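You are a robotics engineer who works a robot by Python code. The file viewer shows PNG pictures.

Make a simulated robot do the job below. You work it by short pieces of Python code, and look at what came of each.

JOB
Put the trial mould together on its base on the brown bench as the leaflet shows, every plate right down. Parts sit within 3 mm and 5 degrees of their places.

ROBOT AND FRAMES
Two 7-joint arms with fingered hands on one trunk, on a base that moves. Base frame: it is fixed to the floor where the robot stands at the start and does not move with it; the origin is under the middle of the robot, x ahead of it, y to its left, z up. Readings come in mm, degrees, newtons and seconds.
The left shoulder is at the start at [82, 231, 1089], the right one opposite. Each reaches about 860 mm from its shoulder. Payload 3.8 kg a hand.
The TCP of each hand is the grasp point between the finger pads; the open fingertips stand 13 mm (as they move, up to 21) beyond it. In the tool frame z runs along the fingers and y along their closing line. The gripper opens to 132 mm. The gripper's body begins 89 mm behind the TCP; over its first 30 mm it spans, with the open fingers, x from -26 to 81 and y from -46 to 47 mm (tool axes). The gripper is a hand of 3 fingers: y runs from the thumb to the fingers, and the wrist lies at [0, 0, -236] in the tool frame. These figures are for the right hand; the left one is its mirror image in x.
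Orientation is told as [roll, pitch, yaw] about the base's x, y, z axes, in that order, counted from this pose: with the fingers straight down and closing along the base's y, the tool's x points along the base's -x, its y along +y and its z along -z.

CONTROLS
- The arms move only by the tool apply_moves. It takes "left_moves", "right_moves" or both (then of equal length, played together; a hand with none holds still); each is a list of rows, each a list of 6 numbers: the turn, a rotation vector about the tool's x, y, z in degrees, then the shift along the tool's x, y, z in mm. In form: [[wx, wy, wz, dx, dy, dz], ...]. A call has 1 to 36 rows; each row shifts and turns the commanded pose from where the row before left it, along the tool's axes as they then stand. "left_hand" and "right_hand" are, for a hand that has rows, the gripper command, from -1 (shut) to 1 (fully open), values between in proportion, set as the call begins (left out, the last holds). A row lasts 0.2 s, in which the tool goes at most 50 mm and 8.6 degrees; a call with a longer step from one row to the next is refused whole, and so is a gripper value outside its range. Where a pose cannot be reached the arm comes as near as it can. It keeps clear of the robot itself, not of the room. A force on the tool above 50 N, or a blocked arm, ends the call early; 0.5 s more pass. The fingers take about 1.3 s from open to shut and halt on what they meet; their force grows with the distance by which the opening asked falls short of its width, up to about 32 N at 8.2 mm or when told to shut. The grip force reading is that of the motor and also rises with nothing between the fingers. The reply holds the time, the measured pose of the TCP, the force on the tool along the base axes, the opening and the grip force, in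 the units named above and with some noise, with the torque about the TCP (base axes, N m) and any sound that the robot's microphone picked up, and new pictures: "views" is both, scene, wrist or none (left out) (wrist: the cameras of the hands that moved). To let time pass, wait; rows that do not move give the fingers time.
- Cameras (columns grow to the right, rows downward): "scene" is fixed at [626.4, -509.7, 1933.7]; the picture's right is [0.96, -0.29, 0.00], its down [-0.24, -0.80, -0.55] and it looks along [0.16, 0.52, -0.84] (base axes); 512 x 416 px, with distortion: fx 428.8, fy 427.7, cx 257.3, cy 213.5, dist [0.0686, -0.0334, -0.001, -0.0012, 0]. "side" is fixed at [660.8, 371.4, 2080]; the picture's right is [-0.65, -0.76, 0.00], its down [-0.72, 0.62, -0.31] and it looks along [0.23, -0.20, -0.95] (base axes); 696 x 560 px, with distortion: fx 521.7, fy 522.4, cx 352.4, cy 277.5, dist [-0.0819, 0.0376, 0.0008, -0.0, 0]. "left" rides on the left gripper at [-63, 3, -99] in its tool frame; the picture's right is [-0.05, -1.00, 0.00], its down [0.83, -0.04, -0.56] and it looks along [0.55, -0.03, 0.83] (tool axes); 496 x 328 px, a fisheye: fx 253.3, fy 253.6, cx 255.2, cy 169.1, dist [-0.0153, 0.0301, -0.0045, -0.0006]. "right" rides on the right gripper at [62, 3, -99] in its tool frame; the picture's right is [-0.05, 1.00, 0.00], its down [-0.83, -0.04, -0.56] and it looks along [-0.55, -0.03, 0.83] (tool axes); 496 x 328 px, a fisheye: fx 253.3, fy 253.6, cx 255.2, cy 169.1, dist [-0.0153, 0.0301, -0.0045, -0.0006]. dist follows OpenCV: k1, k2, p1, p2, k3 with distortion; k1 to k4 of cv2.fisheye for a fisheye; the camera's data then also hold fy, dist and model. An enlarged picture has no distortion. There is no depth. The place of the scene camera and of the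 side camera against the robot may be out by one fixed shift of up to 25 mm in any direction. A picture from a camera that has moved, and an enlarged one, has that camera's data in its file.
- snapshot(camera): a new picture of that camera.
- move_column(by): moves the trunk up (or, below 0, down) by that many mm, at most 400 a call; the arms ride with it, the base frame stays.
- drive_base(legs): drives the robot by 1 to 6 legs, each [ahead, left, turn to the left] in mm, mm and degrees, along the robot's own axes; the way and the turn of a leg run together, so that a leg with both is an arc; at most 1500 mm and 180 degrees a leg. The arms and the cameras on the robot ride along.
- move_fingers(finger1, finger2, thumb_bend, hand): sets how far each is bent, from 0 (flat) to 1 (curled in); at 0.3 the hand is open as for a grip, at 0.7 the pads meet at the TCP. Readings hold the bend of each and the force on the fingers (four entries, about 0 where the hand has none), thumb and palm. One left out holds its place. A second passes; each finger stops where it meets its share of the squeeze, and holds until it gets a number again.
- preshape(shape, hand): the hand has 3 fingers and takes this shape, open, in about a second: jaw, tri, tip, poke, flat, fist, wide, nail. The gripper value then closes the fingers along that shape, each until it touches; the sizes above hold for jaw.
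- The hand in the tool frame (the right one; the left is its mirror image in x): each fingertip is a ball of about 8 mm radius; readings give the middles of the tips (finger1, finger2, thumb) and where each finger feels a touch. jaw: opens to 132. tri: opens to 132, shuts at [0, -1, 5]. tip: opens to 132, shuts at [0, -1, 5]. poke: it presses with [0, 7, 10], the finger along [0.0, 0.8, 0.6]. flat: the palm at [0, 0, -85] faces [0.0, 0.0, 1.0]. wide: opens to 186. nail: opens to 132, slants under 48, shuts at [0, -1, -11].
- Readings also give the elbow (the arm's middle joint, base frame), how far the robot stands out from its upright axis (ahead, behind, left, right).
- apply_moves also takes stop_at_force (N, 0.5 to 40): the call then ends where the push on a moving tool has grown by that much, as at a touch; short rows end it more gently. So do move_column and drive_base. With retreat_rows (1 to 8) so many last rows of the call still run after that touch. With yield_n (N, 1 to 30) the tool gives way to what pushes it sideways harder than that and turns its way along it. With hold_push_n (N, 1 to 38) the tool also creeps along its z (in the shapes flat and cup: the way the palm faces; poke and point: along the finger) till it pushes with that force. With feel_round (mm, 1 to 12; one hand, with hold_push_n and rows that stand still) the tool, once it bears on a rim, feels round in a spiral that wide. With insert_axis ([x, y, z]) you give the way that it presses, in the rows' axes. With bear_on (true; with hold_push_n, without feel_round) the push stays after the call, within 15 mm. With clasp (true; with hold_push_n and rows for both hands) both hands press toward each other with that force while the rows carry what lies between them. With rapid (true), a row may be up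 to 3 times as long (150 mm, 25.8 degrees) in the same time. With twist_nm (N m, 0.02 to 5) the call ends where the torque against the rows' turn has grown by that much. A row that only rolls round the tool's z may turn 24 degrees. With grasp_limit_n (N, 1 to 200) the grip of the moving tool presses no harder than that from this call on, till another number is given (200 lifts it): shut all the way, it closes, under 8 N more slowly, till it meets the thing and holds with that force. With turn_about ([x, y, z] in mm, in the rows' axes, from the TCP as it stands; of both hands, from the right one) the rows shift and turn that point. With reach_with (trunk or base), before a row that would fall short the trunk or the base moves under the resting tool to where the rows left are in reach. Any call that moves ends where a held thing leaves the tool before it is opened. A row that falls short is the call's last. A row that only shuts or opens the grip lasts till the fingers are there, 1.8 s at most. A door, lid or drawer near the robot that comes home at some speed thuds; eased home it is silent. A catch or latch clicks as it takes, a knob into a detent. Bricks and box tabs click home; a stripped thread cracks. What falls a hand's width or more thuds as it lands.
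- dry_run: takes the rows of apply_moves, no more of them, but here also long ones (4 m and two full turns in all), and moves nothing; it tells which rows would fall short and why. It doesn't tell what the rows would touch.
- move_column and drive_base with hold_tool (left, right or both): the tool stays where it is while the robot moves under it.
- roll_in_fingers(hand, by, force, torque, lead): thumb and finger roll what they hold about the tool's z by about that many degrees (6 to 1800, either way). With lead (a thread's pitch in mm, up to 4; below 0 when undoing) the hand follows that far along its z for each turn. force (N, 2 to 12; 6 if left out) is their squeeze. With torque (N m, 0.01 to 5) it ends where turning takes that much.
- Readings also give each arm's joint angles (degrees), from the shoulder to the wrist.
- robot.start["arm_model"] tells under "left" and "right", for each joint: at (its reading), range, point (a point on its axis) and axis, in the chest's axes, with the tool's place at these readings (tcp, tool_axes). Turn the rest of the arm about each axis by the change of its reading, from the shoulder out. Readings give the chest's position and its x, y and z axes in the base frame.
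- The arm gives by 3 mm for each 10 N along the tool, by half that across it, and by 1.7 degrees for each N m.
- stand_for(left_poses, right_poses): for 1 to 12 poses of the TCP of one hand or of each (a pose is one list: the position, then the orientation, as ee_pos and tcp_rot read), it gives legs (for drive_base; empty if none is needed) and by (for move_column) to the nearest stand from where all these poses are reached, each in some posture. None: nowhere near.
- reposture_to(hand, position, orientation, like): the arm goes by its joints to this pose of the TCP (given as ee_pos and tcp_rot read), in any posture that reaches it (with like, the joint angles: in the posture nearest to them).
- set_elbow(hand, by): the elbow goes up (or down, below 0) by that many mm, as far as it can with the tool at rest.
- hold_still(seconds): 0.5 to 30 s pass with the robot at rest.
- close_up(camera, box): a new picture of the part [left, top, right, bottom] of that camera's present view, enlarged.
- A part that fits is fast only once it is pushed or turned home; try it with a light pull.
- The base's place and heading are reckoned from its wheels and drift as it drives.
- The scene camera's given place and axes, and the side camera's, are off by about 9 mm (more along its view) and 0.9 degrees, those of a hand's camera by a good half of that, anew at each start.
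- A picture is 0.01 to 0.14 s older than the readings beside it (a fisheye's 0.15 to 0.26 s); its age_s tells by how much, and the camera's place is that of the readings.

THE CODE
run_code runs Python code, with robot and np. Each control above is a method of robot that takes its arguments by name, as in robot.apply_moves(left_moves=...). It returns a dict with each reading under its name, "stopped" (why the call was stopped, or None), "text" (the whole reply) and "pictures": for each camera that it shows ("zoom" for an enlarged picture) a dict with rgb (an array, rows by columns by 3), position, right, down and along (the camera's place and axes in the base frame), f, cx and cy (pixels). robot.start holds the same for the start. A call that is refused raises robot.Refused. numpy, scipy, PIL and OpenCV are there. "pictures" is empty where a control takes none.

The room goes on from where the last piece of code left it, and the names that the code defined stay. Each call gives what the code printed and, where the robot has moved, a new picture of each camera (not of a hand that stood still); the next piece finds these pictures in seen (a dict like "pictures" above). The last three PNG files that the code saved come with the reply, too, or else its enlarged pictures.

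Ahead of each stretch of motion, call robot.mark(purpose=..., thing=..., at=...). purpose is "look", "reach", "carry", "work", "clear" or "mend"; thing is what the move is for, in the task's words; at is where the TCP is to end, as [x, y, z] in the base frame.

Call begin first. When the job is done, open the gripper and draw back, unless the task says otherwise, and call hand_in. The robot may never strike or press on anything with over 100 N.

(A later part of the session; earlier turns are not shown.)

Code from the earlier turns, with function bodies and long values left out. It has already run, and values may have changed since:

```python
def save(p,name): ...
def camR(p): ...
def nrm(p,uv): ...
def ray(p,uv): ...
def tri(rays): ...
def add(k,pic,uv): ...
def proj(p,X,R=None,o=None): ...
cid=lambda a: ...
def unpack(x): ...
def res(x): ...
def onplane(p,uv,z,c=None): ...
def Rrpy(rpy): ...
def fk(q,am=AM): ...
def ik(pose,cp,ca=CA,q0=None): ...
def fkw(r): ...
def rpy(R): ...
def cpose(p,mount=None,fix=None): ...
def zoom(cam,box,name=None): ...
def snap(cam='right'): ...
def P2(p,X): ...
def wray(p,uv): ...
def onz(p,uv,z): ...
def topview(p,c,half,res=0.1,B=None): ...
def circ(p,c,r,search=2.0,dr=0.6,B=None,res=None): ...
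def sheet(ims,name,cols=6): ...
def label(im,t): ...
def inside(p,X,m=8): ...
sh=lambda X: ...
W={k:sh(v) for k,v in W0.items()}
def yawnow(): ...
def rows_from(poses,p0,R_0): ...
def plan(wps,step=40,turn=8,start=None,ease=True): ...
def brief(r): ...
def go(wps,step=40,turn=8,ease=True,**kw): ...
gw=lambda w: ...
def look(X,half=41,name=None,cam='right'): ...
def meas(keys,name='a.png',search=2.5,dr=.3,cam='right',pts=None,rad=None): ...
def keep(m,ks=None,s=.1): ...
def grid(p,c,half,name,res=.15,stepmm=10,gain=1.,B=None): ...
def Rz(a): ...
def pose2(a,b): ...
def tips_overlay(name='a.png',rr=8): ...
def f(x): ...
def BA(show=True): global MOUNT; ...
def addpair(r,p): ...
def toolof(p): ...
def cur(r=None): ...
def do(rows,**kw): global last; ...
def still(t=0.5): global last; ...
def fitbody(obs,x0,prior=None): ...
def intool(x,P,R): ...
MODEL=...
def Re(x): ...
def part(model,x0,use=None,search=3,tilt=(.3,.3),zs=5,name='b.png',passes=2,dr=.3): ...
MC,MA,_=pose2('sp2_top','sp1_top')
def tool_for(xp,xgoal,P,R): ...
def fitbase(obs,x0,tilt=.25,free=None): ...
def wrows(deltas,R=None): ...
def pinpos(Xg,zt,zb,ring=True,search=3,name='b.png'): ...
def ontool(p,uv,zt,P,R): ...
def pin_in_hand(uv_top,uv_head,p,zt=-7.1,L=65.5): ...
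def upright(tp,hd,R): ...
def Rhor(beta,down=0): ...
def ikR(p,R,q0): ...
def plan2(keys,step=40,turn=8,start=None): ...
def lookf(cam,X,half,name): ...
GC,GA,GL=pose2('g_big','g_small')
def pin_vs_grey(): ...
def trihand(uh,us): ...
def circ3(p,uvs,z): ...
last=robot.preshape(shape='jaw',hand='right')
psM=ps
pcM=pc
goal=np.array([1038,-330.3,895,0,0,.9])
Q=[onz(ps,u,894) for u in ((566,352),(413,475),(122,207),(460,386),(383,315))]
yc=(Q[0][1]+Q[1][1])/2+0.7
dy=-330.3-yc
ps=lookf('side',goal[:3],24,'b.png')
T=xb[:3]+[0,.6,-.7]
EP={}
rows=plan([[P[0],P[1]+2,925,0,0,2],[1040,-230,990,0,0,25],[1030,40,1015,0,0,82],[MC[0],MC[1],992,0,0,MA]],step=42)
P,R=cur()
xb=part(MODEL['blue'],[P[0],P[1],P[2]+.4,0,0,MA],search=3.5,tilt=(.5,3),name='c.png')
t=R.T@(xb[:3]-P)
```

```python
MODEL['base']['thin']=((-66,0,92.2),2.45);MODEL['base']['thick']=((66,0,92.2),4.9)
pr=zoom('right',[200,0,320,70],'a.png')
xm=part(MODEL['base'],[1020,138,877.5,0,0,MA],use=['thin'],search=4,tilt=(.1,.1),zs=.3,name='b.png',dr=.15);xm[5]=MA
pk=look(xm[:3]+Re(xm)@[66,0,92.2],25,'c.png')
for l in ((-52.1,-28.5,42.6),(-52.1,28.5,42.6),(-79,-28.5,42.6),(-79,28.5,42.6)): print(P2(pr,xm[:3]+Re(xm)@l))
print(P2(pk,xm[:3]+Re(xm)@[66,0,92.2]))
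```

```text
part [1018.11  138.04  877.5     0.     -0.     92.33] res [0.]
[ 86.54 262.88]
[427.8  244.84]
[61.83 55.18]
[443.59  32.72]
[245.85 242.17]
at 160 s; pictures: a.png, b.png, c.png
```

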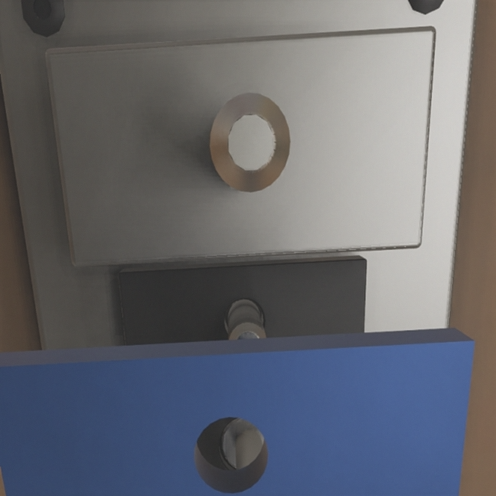

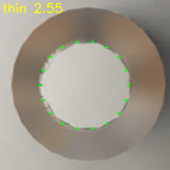

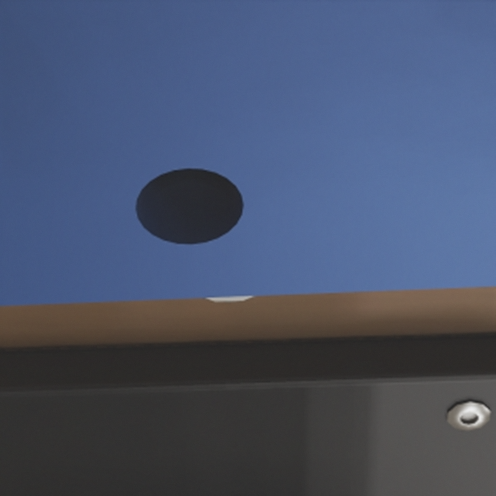

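```python
ob=[(pr,(-66,0,92.2),(251,142)),(pk,(70.9,0,92.2),(230,302)),(pr,(-52.1,-28.5,42.6),(72,266)),(pr,(-52.1,28.5,42.6),(422,247)),(pr,lambda g:np.array([-79-g[0],-28.5,42.6]),(45,50)),(pr,lambda g:np.array([-79-g[0],28.5,42.6]),(435,27))]
xm=fitbase(ob,np.array([1019.8,138,877.5,0,0,MA]),free=1)
goal=np.r_[xm[:3]+Re(xm)@[-.8,.1,72.6+10+4.5],0,0,xm[5]];T,Rt=tool_for(xb,goal,P,R);print(T,rpy(Rt),P)
do(plan2([(T+[0,0,14],Rt),(T,Rt)],step=9)+[[0]*6]*3)
P,R=cur();xb=part(MODEL['blue'],[P[0],P[1],P[2]+.2,0,0,MA],search=2,tilt=(.5,3),name='c.png');print(R.T@(xb[:3]-P))
ph=zoom('right',[150,0,370,310],'a.png');pr=zoom('right',[195,0,325,150],'b.png')
```

```text
base [1019.92  137.96  880.52   -0.05    0.15   90.96    0.39] res [0.09 0.12 0.2  0.3  0.07 0.08]
[1019.52  136.72  967.47] [ 0.34 -0.49 90.82] [1023.02  137.17  991.92]
t 161.4 pos [1017.8, 136.7, 966.7] rot [0.3, -0.4, 91.0] F [-0.3, 0.2, -0.8] T [0.02, -0.02, 0.0] w 44.3 g 13.5 ff [6.2, 5.9, 0.0, 0.0, 12.1, 0.1] stopped None
   > right joints allow a turn about the tool's z of: [310.0, -60.0]
   by camera [1016.7   137.28  967.95] [ 0.34 -0.4  91.  ] tips [[11.6, 30.7, 5.0], [-11.1, 31.6, 5.9], [0.3, -31.8, 4.1]]
part [1016.93  137.96  968.09   -0.      0.03   91.19] res [0.02 0.02 0.01 0.01]
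[-0.68 -0.24 -0.13]
at 161 s; pictures: scene, right, side, c.png, a.png, b.png
```

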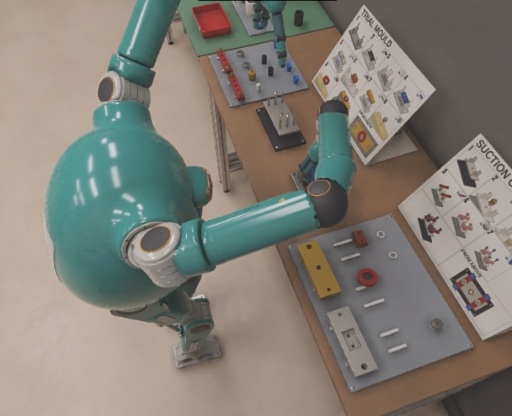

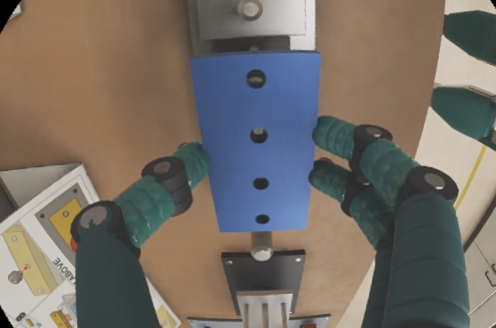

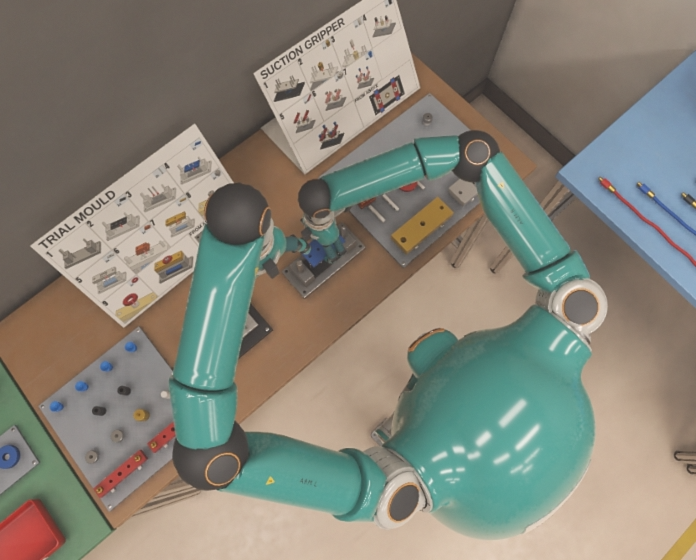

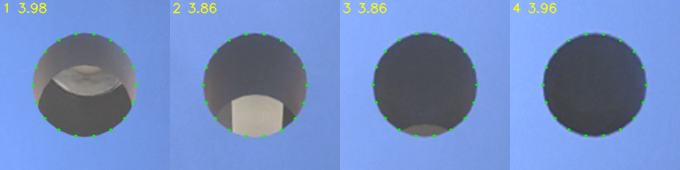

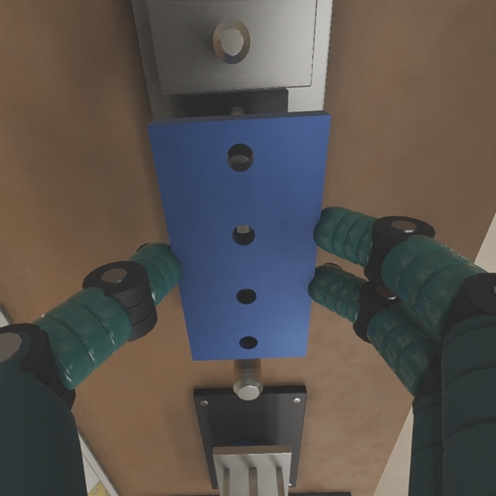

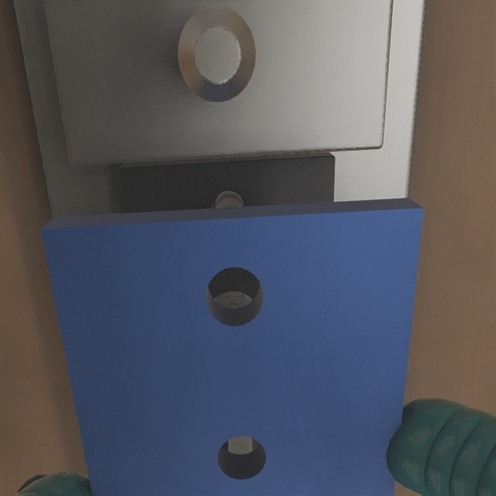

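```python
xm=part(MODEL['base'],[xb[0]+.5,xb[1]+.8,xb[2]-87.5,0,0,MA],use=['thin','thick'],search=3.5,tilt=(.1,.1),zs=4,name='b.png',dr=.15)
def rel(xm,xb,pairs):
    for lb,lp in pairs: print(lb,(xm[:3]+Re(xm)@np.array(lb,float))-(xb[:3]+Re(xb)@np.array(lp,float)))
rel(xm,xb,[((-14.05,0,72.6),(-13,0,-10)),((12.1,.3,72.6),(13,0,-10)),((-38,0,36.5),(-38,0,-10)),((38,0,36.5),(38,0,-10))])
p2=look(xb[:3]+Re(xb)@[-13,0,0],16,'a.png')
ps=lookf('side',xb[:3],26,'c.png')
```

```text
part [1017.77  138.82  880.25    0.      0.     90.99] res [0. 0.]
(-14.05, 0, 72.6) [ 0.81 -0.19 -5.24]
(12.1, 0.3, 72.6) [ 0.6  -0.04 -5.23]
(-38, 0, 36.5) [  0.71   0.86 -41.36]
(38, 0, 36.5) [  0.96   0.87 -41.31]
at 161 s; pictures: b.png, a.png, c.png
```

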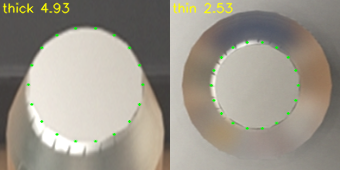

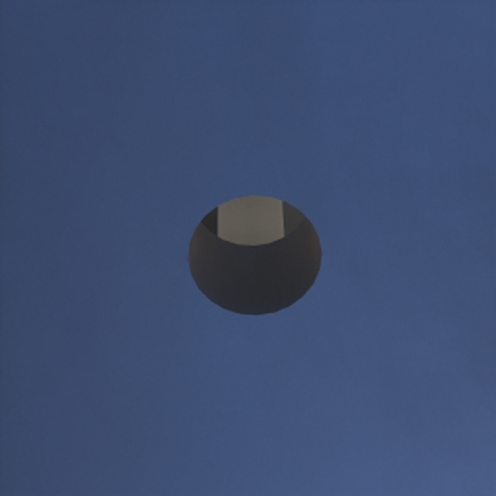

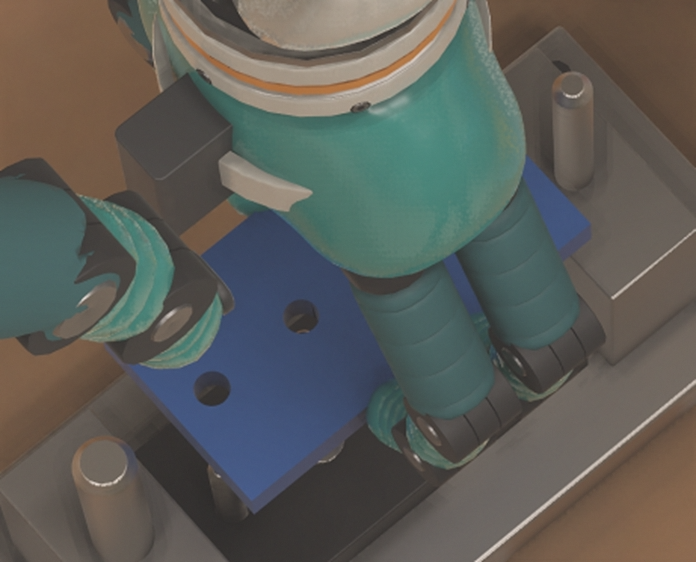

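```python
rows=wrows([[.7,-.05,-2],[0,0,-2],[0,0,-2],[0,0,-3],[0,0,-4],[0,0,-5]],R);rows[0][2]=.2
do(rows+[[0]*6]*3,stop_at_force=2.5);print(last.get('right_mean force'))
P,R=cur();xb=part(MODEL['blue'],[P[0],P[1],P[2]+.2,0,0,MA],use=['1','3','4'],search=2,tilt=(.5,3),name='c.png');print(R.T@(xb[:3]-P))
xm=part(MODEL['base'],[xb[0],xb[1]+.9,xb[2]-69.7,0,0,MA],use=['thin','thick'],search=3.5,tilt=(.1,.1),zs=4,name='b.png',dr=.15)
rel(xm,xb,[((-14.05,0,72.6),(-13,0,-10)),((-38,0,36.5),(-38,0,-10)),((38,0,36.5),(38,0,-10))])
ph=zoom('right',[190,40,330,240],'a.png')
```

```text
t 163.4 pos [1018.3, 136.8, 948.5] rot [0.3, 0.1, 90.9] F [0.3, 0.3, -1.0] T [0.01, 0.02, 0.0] w 44.6 g 13.1 ff [6.0, 6.5, 0.0, 0.0, 12.5, 0.0] stopped None
   > right joints allow a turn about the tool's z of: [310.0, -60.0]
   by camera [1018.69  136.36  948.93] [ 0.48  0.08 90.89] tips [[11.6, 30.7, 5.0], [-11.1, 31.6, 5.9], [0.3, -31.8, 4.1]]
[-0.23, 0.08, -1.24]
part [1018.99  136.95  949.3     0.      0.42   90.97] res [0.   0.01 0.  ]
[-0.59 -0.31 -0.37]
part [1019.56  138.44  879.17   -0.      0.     90.88] res [0. 0.]
(-14.05, 0, 72.6) [ 0.56  0.51 12.37]
(-38, 0, 36.5) [  0.5    1.56 -23.91]
(38, 0, 36.5) [  0.62   1.56 -23.35]
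at 163 s; pictures: scene, right, side, c.png, b.png, a.png
```

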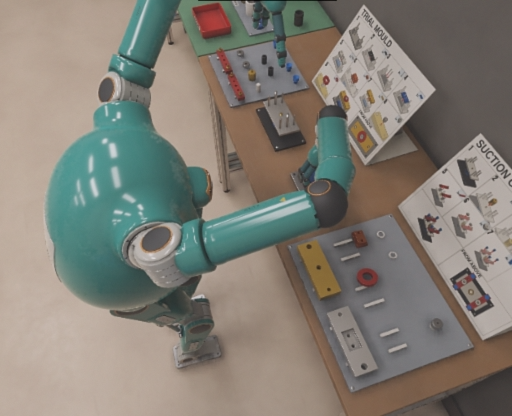

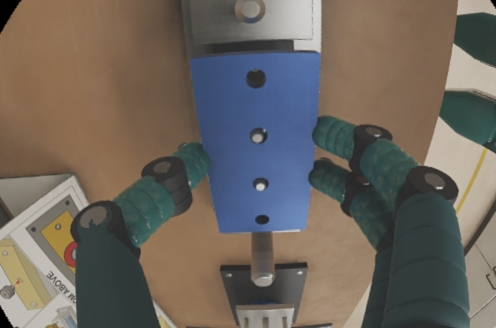

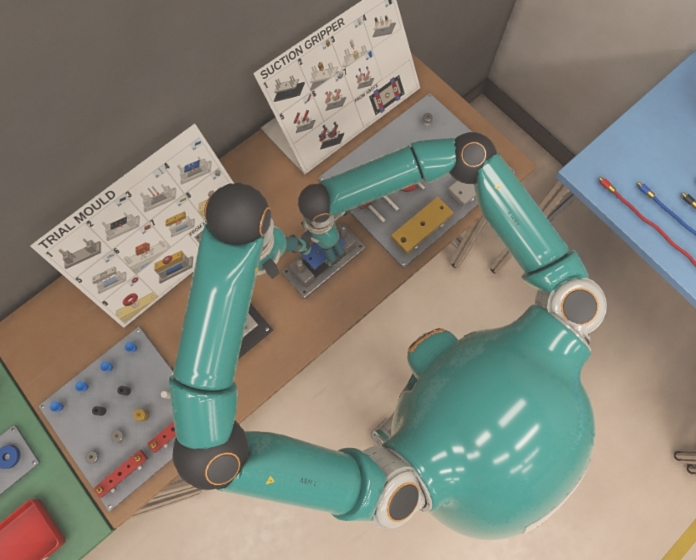

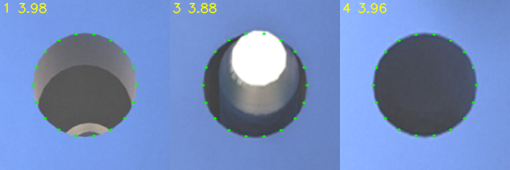

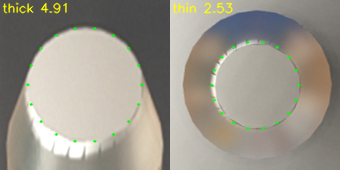

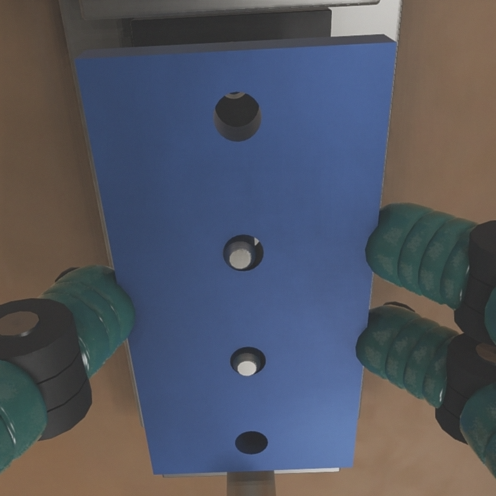

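```python
do(wrows([[.25,.5,-6],[.25,.55,-8],[0,0,-6.5]],R)+[[0]*6]*3,stop_at_force=2.5);print(last.get('right_mean force'))
P,R=cur();xb=part(MODEL['blue'],np.r_[P+R@[-.59,-.31,-.3],0,0,MA],use=['1','4'],search=1,tilt=(.2,.3),zs=.3,name='c.png');print(R.T@(xb[:3]-P))
xm=part(MODEL['base'],[xb[0],xb[1]+.5,xb[2]-49.6,0,0,MA],use=['sp2','thick'],search=3,tilt=(.1,.1),zs=4,name='b.png',dr=.15)
rel(xm,xb,[((-38,0,36.5),(-38,0,-10)),((38,0,36.5),(38,0,-10))])
ph=zoom('right',[200,0,320,120],'a.png')
```

```text
t 165.0 pos [1019.2, 137.8, 927.8] rot [0.3, 0.1, 90.9] F [-0.2, 0.2, -0.7] T [-0.02, 0.0, 0.02] w 44.6 g 13.3 ff [6.0, 6.5, 0.1, 0.1, 12.4, 0.0] stopped None
   > right joints allow a turn about the tool's z of: [310.0, -60.0]
   by camera [1019.68  136.52  928.31] [ 0.52  0.1  90.85] tips [[11.6, 30.7, 5.0], [-11.1, 31.6, 5.9], [0.3, -31.8, 4.1]]
[0.0, -0.04, -1.2]
part [1019.98  137.17  928.46    0.      0.16   90.96] res [0.01 0.01]
[-0.65 -0.31 -0.16]
part [1020.82  137.95  879.3    -0.     -0.     91.48] res [0. 0.]
(-38, 0, 36.5) [ 1.18  0.81 -2.77]
(38, 0, 36.5) [ 0.5   0.8  -2.56]
at 165 s; pictures: scene, right, side, c.png, b.png, a.png
```

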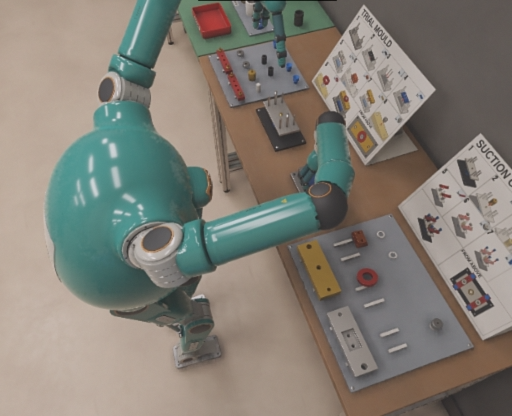

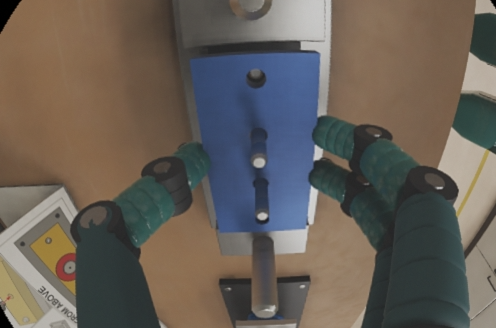

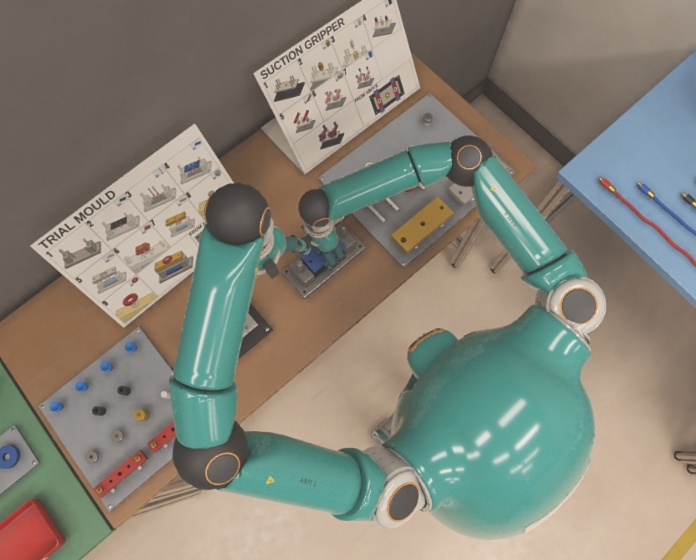

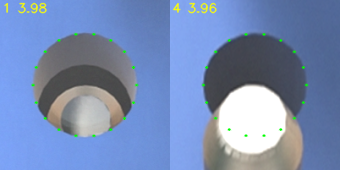

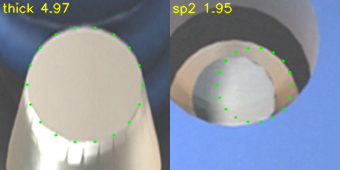

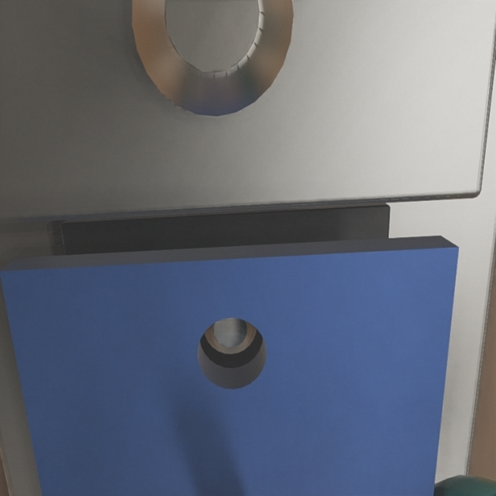

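```python
do(wrows([[.1,.2,-3],[0,0,-3]]+[[0,0,-5]]*4+[[0,0,-2],[0,0,-1.5],[0,0,-1.5],[0,0,-1.5]],R)+[[0]*6]*2,stop_at_force=4);print(last.get('right_touch'))
ph=zoom('right',[150,20,360,260],'a.png');ps=lookf('side',np.array([1019,138,900]),28,'c.png')
```

```text
t 167.6 pos [1019.4, 138.5, 895.4] rot [0.3, 0.1, 90.9] F [0.0, 0.8, -0.1] T [0.01, 0.03, -0.01] w 44.6 g 13.1 ff [6.1, 6.8, 0.0, 0.0, 12.6, 0.0] stopped None
   > right joints allow a turn about the tool's z of: [310.0, -60.0]
   by camera [1019.01  136.7   896.8 ] [ 0.47  0.11 90.89] tips [[11.6, 30.7, 5.0], [-11.1, 31.6, 5.9], [0.3, -31.8, 4.1]]
[[12.7, 25.0, 5.3], [-11.2, 24.7, 4.7], [-0.1, -25.2, 3.7]]
at 168 s; pictures: scene, right, side, a.png, c.png
```

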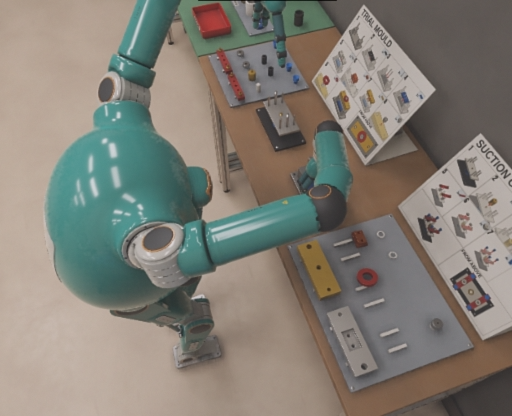

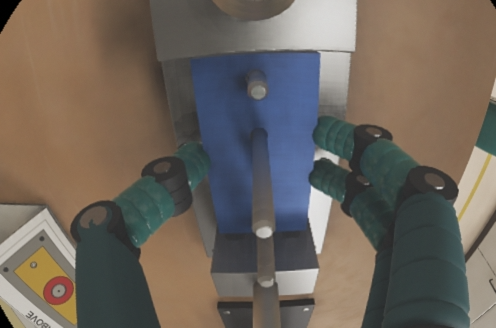

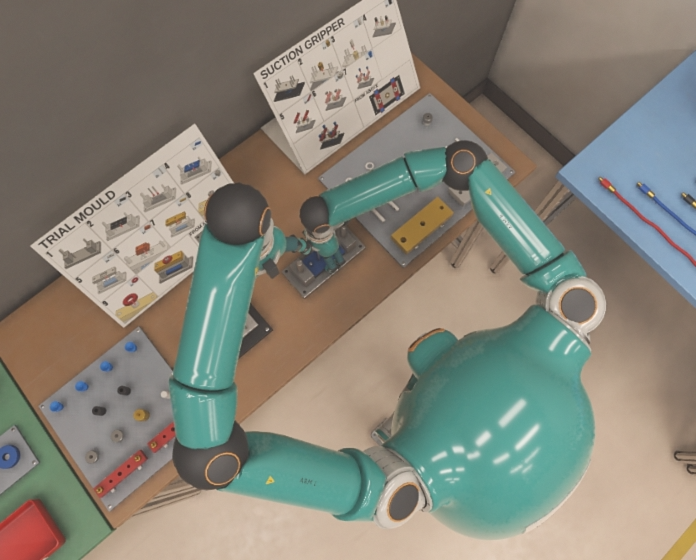

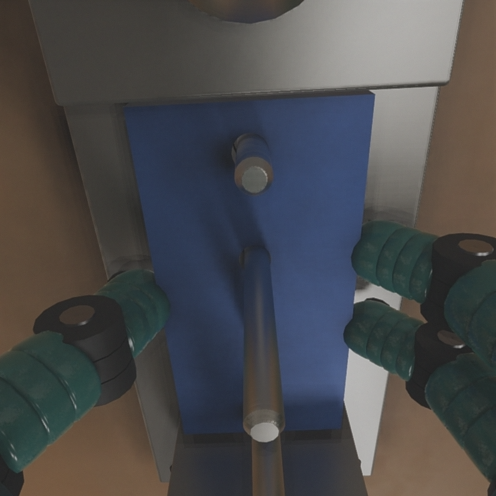

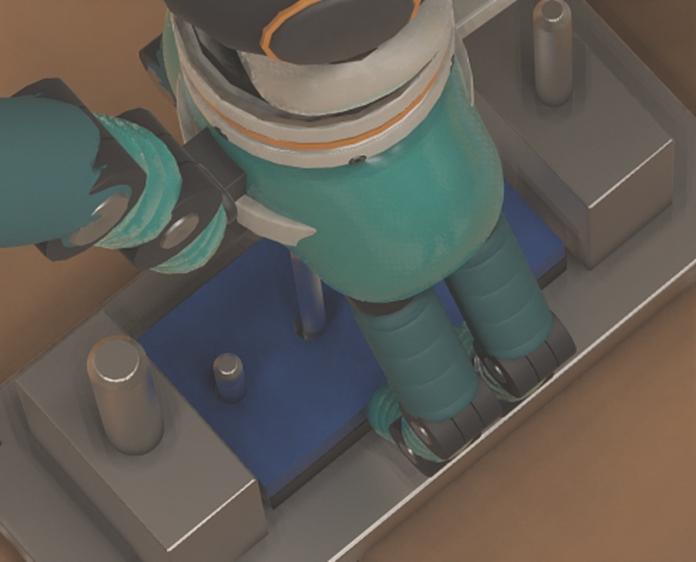

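```python
robot.mark(purpose='clear',thing='blue plate',at=[1019,138,990])
do([[0]*6]*2,right_hand=gw(69))
P,R=cur()
rows=wrows([[0,0,12],[0,0,35],[0,0,35]],R)+plan([[1012,118,1003,0,0,91],[950,-200,985,0,0,91],[GC[0],GC[1]+.8,925,0,0,GA]],step=45,start=(P+[0,0,82],R),ease=False)
print(robot.dry_run(right_moves=rows+[[0,0,0,0,0,28]])['text'])
do(rows[:3])
robot.mark(purpose='reach',thing='grey plate',at=[GC[0],GC[1],897])
do(rows[3:]+[[0]*6]*3);print(last['right_joint angles'])
P,R=cur()
xg=part(MODEL['grey'],[GC[0],GC[1],GC[2],0,0,GA],search=4,tilt=(.15,.15),zs=3,name='c.png');print(R.T@(xg[:3]-P))
ph=zoom('right',[150,0,370,260],'a.png');ps=lookf('side',np.array([1019,138,900]),28,'b.png')
```

```text
t 169.0 pos [1019.4, 138.4, 895.3] rot [0.3, 0.1, 90.9] F [0.5, 0.1, -0.2] T [0.0, 0.02, 0.02] w 68.2 g 0.0 ff [0.0, 0.1, 0.0, 0.1, 0.1, 0.1] stopped None
   > right joints allow a turn about the tool's z of: [310.0, -60.0]
   by camera [1019.03  136.67  896.68] [ 0.46  0.13 90.89] tips [[11.5, 41.7, 4.8], [-11.6, 42.8, 4.7], [-0.2, -43.6, 3.9]]
every row is in reach
right fingertips at the last pose, as now bent (base frame): [[887.0, -313.0, 889.0], [886.0, -289.0, 889.0], [971.0, -300.0, 890.0]]
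t 170.1 pos [1017.8, 136.7, 976.6] rot [0.3, 0.1, 91.0] F [0.1, -0.1, 0.2] T [0.0, 0.01, 0.02] w 68.2 g 0.0 ff [0.1, 0.1, 0.1, 0.0, 0.0, 0.1] stopped None
   > right joints allow a turn about the tool's z of: [310.0, -60.0]
   by camera [1017.99  137.3   977.86] [ 0.51  0.05 90.93] tips [[11.5, 41.7, 4.8], [-11.6, 42.8, 4.7], [-0.2, -43.6, 3.9]]
t 173.0 pos [927.7, -301.5, 922.3] rot [-0.2, -0.2, 90.9] F [-0.5, -0.2, -0.4] T [-0.01, 0.01, 0.0] w 68.2 g 0.1 ff [0.0, 0.1, 0.0, 0.1, 0.0, 0.1] stopped None
   > right joints allow a turn about the tool's z of: [320.0, -10.0]
   by camera [ 927.78 -302.45  921.79] [-0.14 -0.32 90.86] tips [[11.5, 41.7, 4.8], [-11.6, 42.8, 4.7], [-0.2, -43.6, 3.9]]
[100.8, 101.1, -99.5, 107.4, 101.5, -70.4, -156.1]
part [ 929.11 -304.09  899.47   -0.03    0.13   90.89] res [0.03 0.04 0.03 0.04]
[ 1.79 -1.25 22.32]
at 173 s; pictures: scene, right, side, c.png, a.png, b.png
```

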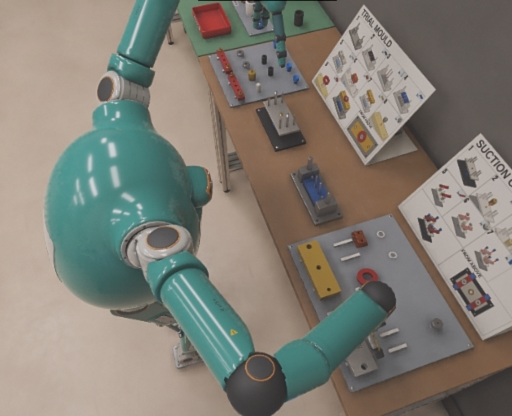

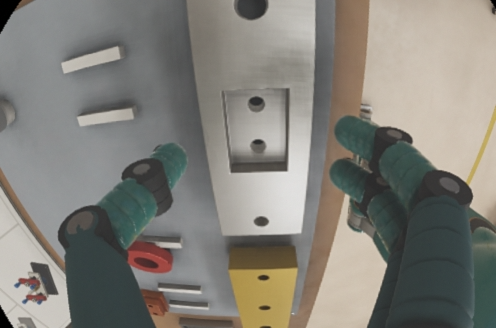

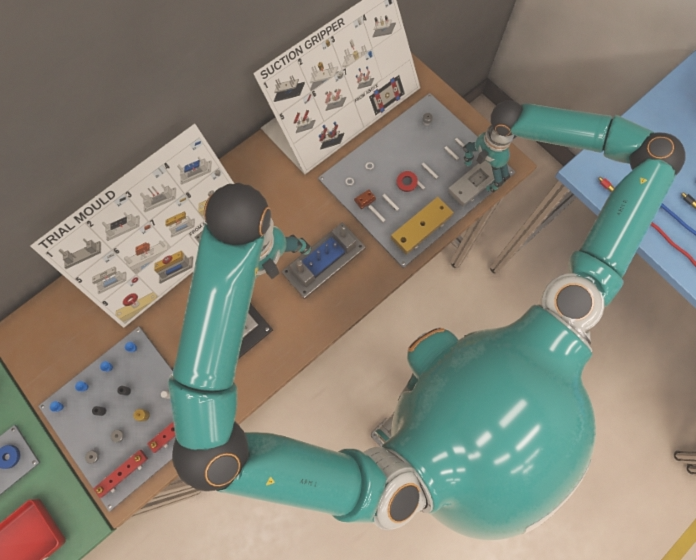

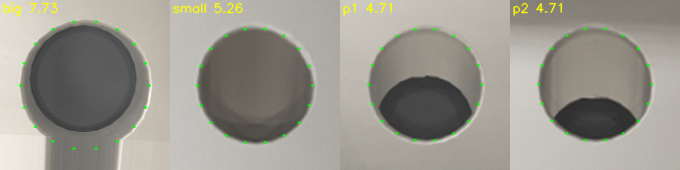

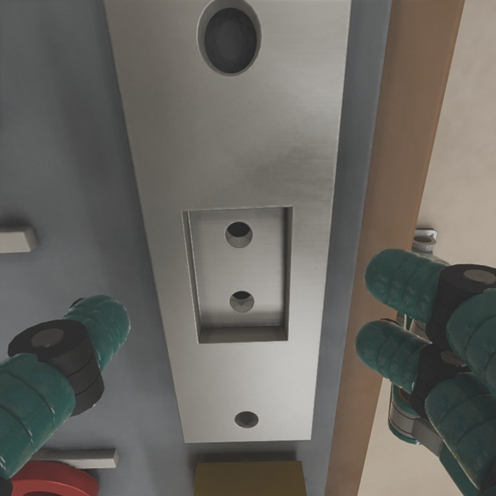

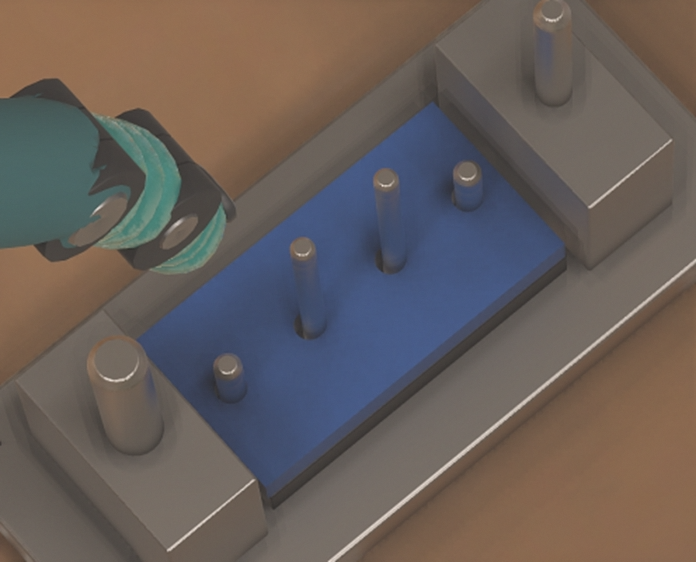

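```python
MODEL['grey'].update(big=((-66,0,0),7.7),small=((66,0,0),5.25),p1=((-13,0,-10.2),4.7),p2=((13,0,-10.2),4.7))
do([[0,0,0,1.0,-.8,12],[0,0,0,0,0,9],[0,0,0,0,0,5]])
do([[0]*6]*3,right_hand=-1,grasp_limit_n=7);print(last.get('right_touch'))
robot.mark(purpose='carry',thing='grey plate',at=[1019,138,937])
do([[0]*6]*2,grasp_limit_n=200);print(last.get('right_touch'))
do([[0,0,0,0,0,-4],[0,0,0,0,0,-8]]+[[0]*6]*3);print(last.get('right_touch'),last.get('right_mean force'))
P,R=cur();xg=part(MODEL['grey'],np.r_[P+R@[.8,-.5,-3],0,0,GA],search=3,tilt=(1,3),zs=3,name='c.png');print(R.T@(xg[:3]-P),rpy(R))
ph=zoom('right',[150,0,370,290],'a.png')
```

```text
t 174.0 pos [929.2, -301.1, 894.8] rot [-0.2, -0.2, 90.9] F [0.1, 0.2, 0.4] T [0.0, 0.02, 0.0] w 68.2 g 0.1 ff [0.0, 0.1, 0.0, 0.1, 0.1, 0.0] stopped None
   > right joints allow a turn about the tool's z of: [320.0, -10.0]
   by camera [ 929.22 -303.16  895.65] [-0.08 -0.19 90.91] tips [[11.5, 41.7, 4.8], [-11.6, 42.8, 4.7], [-0.2, -43.6, 3.9]]
t 175.6 pos [929.0, -301.1, 894.5] rot [-0.2, -0.2, 90.9] F [1.0, 0.7, -0.6] T [0.03, 0.01, 0.01] w 53.9 g 6.8 ff [3.1, 3.2, 0.1, 0.0, 6.3, 0.1] stopped None
   > right joints allow a turn about the tool's z of: [320.0, -10.0]
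   by camera [ 929.09 -303.07  895.35] [-0.06 -0.19 90.91] tips [[11.4, 34.7, 5.1], [-11.9, 35.2, 5.7], [-0.3, -36.5, 4.7]]
[[12.1, 29.0, 4.5], [-11.8, 28.8, 5.5], [0.4, -30.2, 3.6]]
t 176.3 pos [930.4, -301.5, 895.3] rot [-0.1, -0.3, 90.9] F [0.6, 0.1, 1.3] T [0.02, 0.09, -0.04] w 52.0 g 32.3 ff [14.6, 14.9, 0.1, 0.0, 30.2, 0.1] stopped None
   > right joints allow a turn about the tool's z of: [320.0, -10.0]
   by camera [ 929.43 -302.4   894.61] [-0.01 -0.35 90.97] tips [[12.2, 34.0, 4.6], [-12.0, 34.1, 4.4], [-0.3, -35.1, 3.9]]
[[12.2, 29.3, 5.5], [-11.8, 28.5, 5.4], [0.3, -29.4, 4.1]]
t 177.4 pos [929.1, -301.0, 907.5] rot [-0.2, -0.2, 90.9] F [0.7, 1.0, -4.1] T [-0.01, -0.01, 0.0] w 52.0 g 31.9 ff [14.9, 15.3, 0.1, 0.0, 30.1, 0.0] stopped None
   > right joints allow a turn about the tool's z of: [320.0, -10.0]
   by camera [ 928.66 -301.67  908.57] [-0.08 -0.31 90.96] tips [[12.2, 34.0, 4.6], [-12.0, 34.1, 4.4], [-0.3, -35.1, 3.9]]
[[11.8, 29.2, 5.2], [-12.1, 29.7, 5.0], [0.2, -29.2, 4.4]] [0.27, -0.53, -4.18]
part [ 928.74 -302.99  912.62   -0.1     0.42   91.  ] res [0.   0.01 0.01]
[ 1.3  -0.06 -4.06] [-0.08 -0.31 90.96]
at 177 s; pictures: scene, right, side, c.png, a.png
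```

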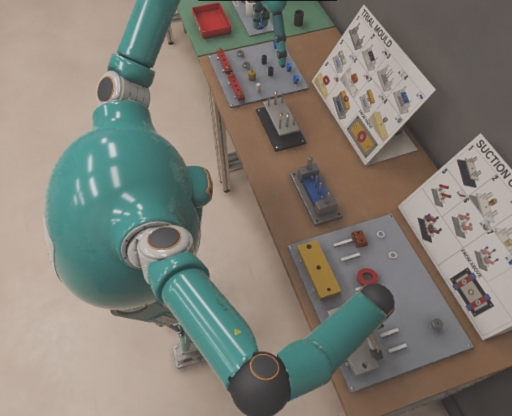

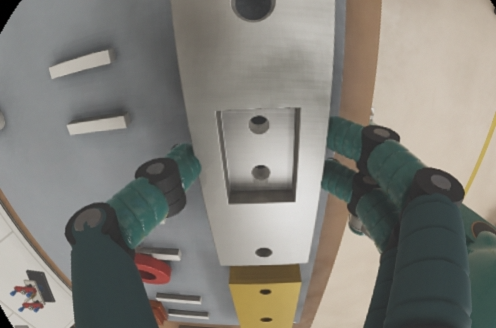

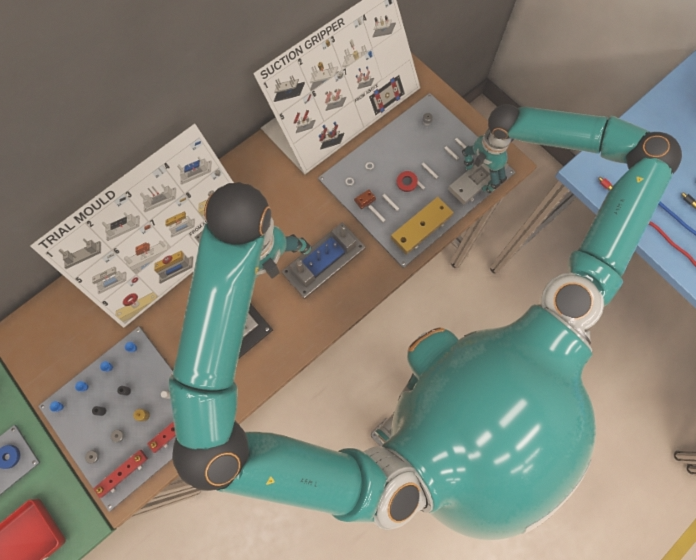

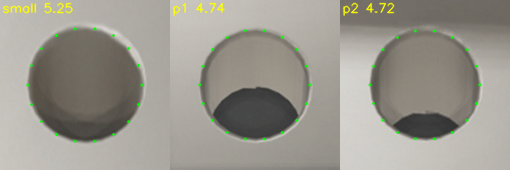

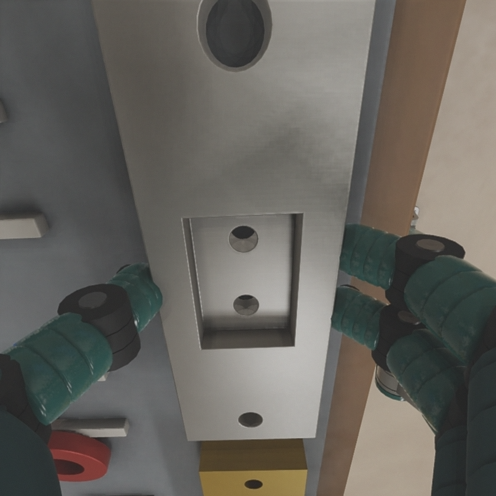

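```python
tg=R.T@(xg[:3]-P);Rg=R.T@Re(xg)
Rt=Rz(MA+180)@Rg.T;T=np.array([MC[0]-1,MC[1],1003])-Rt@tg;a=rpy(Rt);print(T,a)
rows=plan([[932,-298,960,0,0,86],[975,-215,1005,0,0,25],[1012,-20,1018,0,0,-55],[T[0],T[1]-12,1012,a[0],a[1],a[2]+1.5],np.r_[T,a]],step=40,turn=8);print(len(rows),robot.dry_run(right_moves=rows+[[0,0,0,0,0,65]])['text'])
do(rows+[[0]*6]*3);print(last['right_joint angles'])
P,R=cur();xg=part(MODEL['grey'],np.r_[P+R@tg,0,0,MA-180],search=2,tilt=(.5,3),zs=3,name=None);print(R.T@(xg[:3]-P),rpy(R))
ph=zoom('right',[200,0,310,70],'a.png');ps=lookf('side',np.array([1019,138,975]),40,'b.png');pc=lookf('scene',np.array([1019,138,975]),36,'c.png')
```

```text
[1019.25  136.8   998.96] [  0.02  -0.72 -89.13]
25 every row is in reach
right fingertips at the last pose, as now bent (base frame): [[1054.0, 148.0, 927.0], [1055.0, 124.0, 928.0], [986.0, 136.0, 928.0]]
t 183.2 pos [1018.6, 137.9, 997.3] rot [0.1, -0.9, -89.1] F [-0.9, -0.7, -4.2] T [-0.02, 0.02, 0.02] w 52.0 g 31.6 ff [15.0, 15.3, 0.1, 0.0, 30.2, 0.0] stopped None
   > right joints allow a turn about the tool's z of: [130.0, -240.0]
   by camera [1019.64  138.49 1000.16] [  0.07  -0.94 -89.11] tips [[12.2, 34.0, 4.6], [-12.0, 34.1, 4.4], [0.1, -34.0, 2.9]]
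[127.4, 35.7, -102.9, 80.4, 119.4, -74.7, 62.4]
part [1019.37  140.34 1004.93   -0.1     0.    -89.02] res [0.01 0.02 0.03]
[ 1.77 -0.24 -4.79] [  0.07  -0.94 -89.11]
at 183 s; pictures: scene, right, side, a.png, b.png, c.png
```

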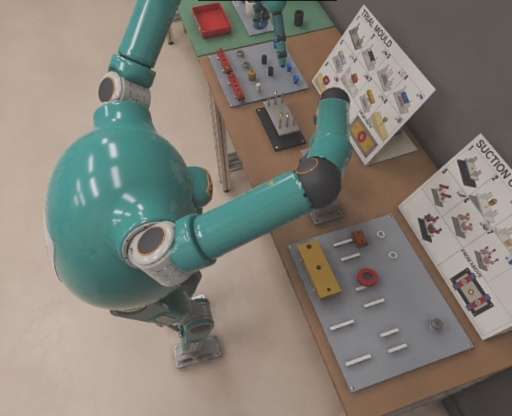

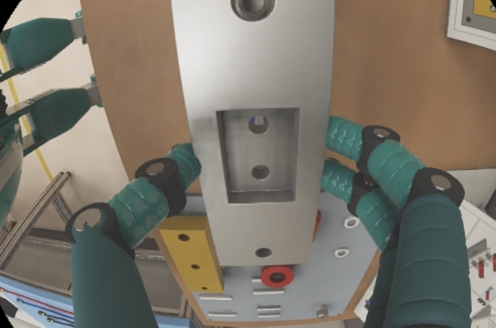

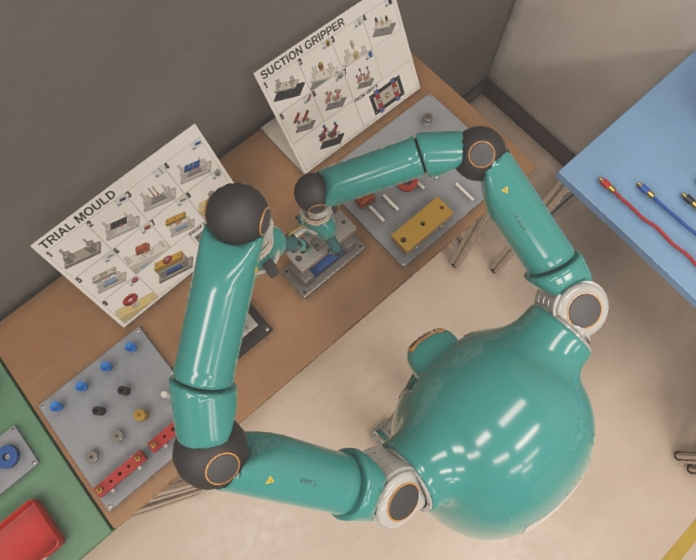

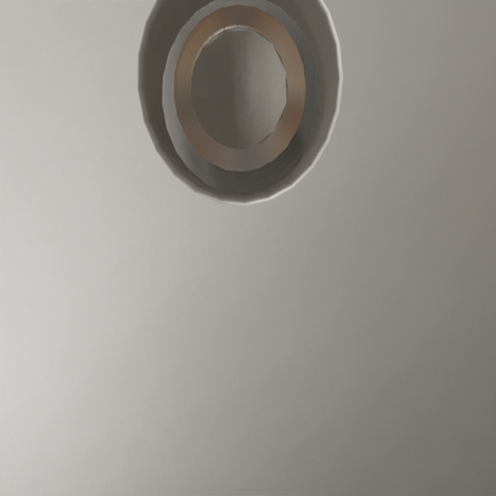

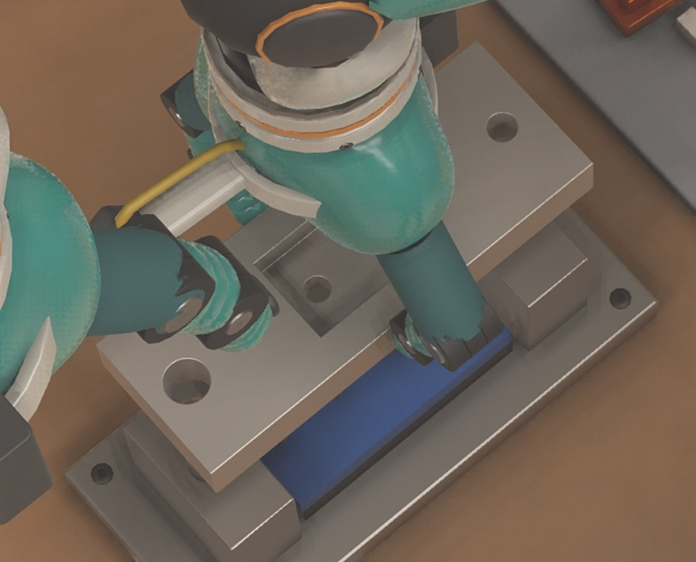

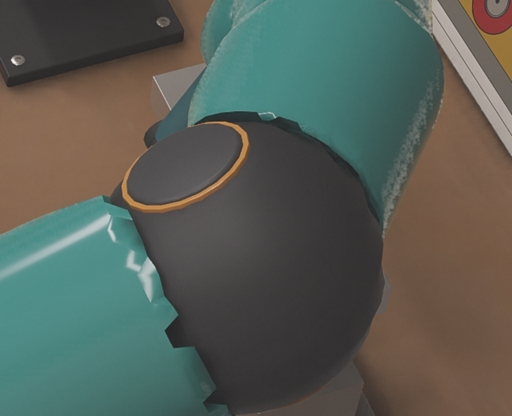

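```python
def through(ph,xg,zpil,loc=(-66,0,0),rh=7.7):
    Xh=xg[:3]+Re(xg)@np.array(loc,float);p=look(Xh,41)
    ch=circ(p,Xh,rh,search=1,dr=.3);cp=circ(p,np.r_[Xh[:2],zpil],4.9,search=2.5,dr=.25);cq=circ(p,np.r_[cp['X'][:2],zpil-4.5],6.5,search=1,dr=.3)
    print('hole',ch['X'],round(ch['r'],2),'pillar top',cp['X'],round(cp['r'],2),'pillar body',cq['X'],round(cq['r'],2));return ch,cp,cq
ch,cp,cq=through(ph,xg,xg[2]-33.5)
vis=[label(c['vis'],'') for c in (ch,cp,cq)]
for z in (1002,1003.5,1005):
    cb_=circ(ps,onz(ps,(187,381),z),7.65,search=1,dr=.3);cs=circ(ps,onz(ps,(502,127),z),5.2,search=1,dr=.3);d=cb_['X']-cs['X']
    print(z,cb_['X'],cs['X'],np.linalg.norm(d),np.degrees(np.arctan2(d[1],d[0])))
sheet(vis+[cb_['vis'],cs['vis']],'a.png',5)
XMAP=np.array([MC[0],MC[1],877.5,0,0,MA]);print('pillars',XMAP[:3]+Re(XMAP)@[66,0,92.2],XMAP[:3]+Re(XMAP)@[-66,0,92.2],(W['bh_nl']+W['bh_fr'])/2)
for k,u in (('bh_nr',(620,298)),):
    c=circ(ps,W[k],3.95,search=1.5);print(k,c['X']-W[k])
```

```text
hole [1018.42  205.98 1004.93] 7.61 pillar top [1018.06  206.95  971.43] 4.95 pillar body [1018.74  206.22  966.93] 6.2
1002 [1019.23  204.07 1002.  ] [1021.65   71.84 1002.  ] 132.25715770485468 91.0490272885077
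1003.5 [1018.72  204.3  1003.5 ] [1021.14   72.25 1003.5 ] 132.07514067684997 91.04895318289805
1005 [1018.21  204.53 1005.  ] [1020.63   72.66 1005.  ] 131.89312364906672 91.04887887275194
pillars [1019.12  204.14  969.7 ] [1021.2    72.15  969.7 ] [1020.16  138.48  877.52]
bh_nr [0.   0.11 0.  ]
at 183 s; pictures: a.png
```

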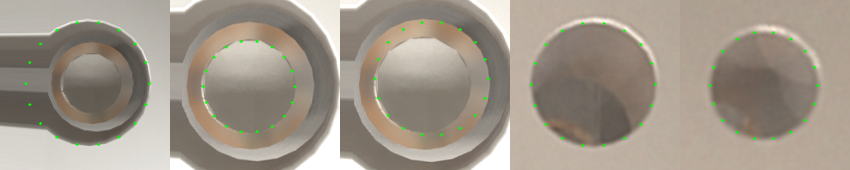

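```python
rows=wrows([[-.25,.5,-5],[0,0,-5],[0,0,-3],[0,0,-3],[0,0,-4],[0,0,-5],[0,0,-4]],R);rows[0][2]=.12
do(rows+[[0]*6]*3,stop_at_force=5);print(last.get('right_mean force'))
ph=zoom('right',[190,0,330,290],'a.png');ps=lookf('side',np.array([1019,138,955]),36,'b.png')
```

```text
t 185.3 pos [1018.9, 137.3, 969.3] rot [0.0, -0.9, -89.4] F [-0.3, -0.4, -3.1] T [0.02, -0.01, 0.05] w 52.0 g 32.1 ff [15.0, 15.3, 0.1, 0.1, 31.2, 0.1] stopped None
   > right joints allow a turn about the tool's z of: [130.0, -240.0]
   by camera [1019.59  138.51  969.65] [  0.13  -0.94 -89.51] tips [[12.2, 34.0, 4.6], [-12.0, 34.1, 4.4], [0.1, -34.0, 2.9]]
[-0.84, -0.05, -4.49]
at 185 s; pictures: scene, right, side, a.png, b.png
```

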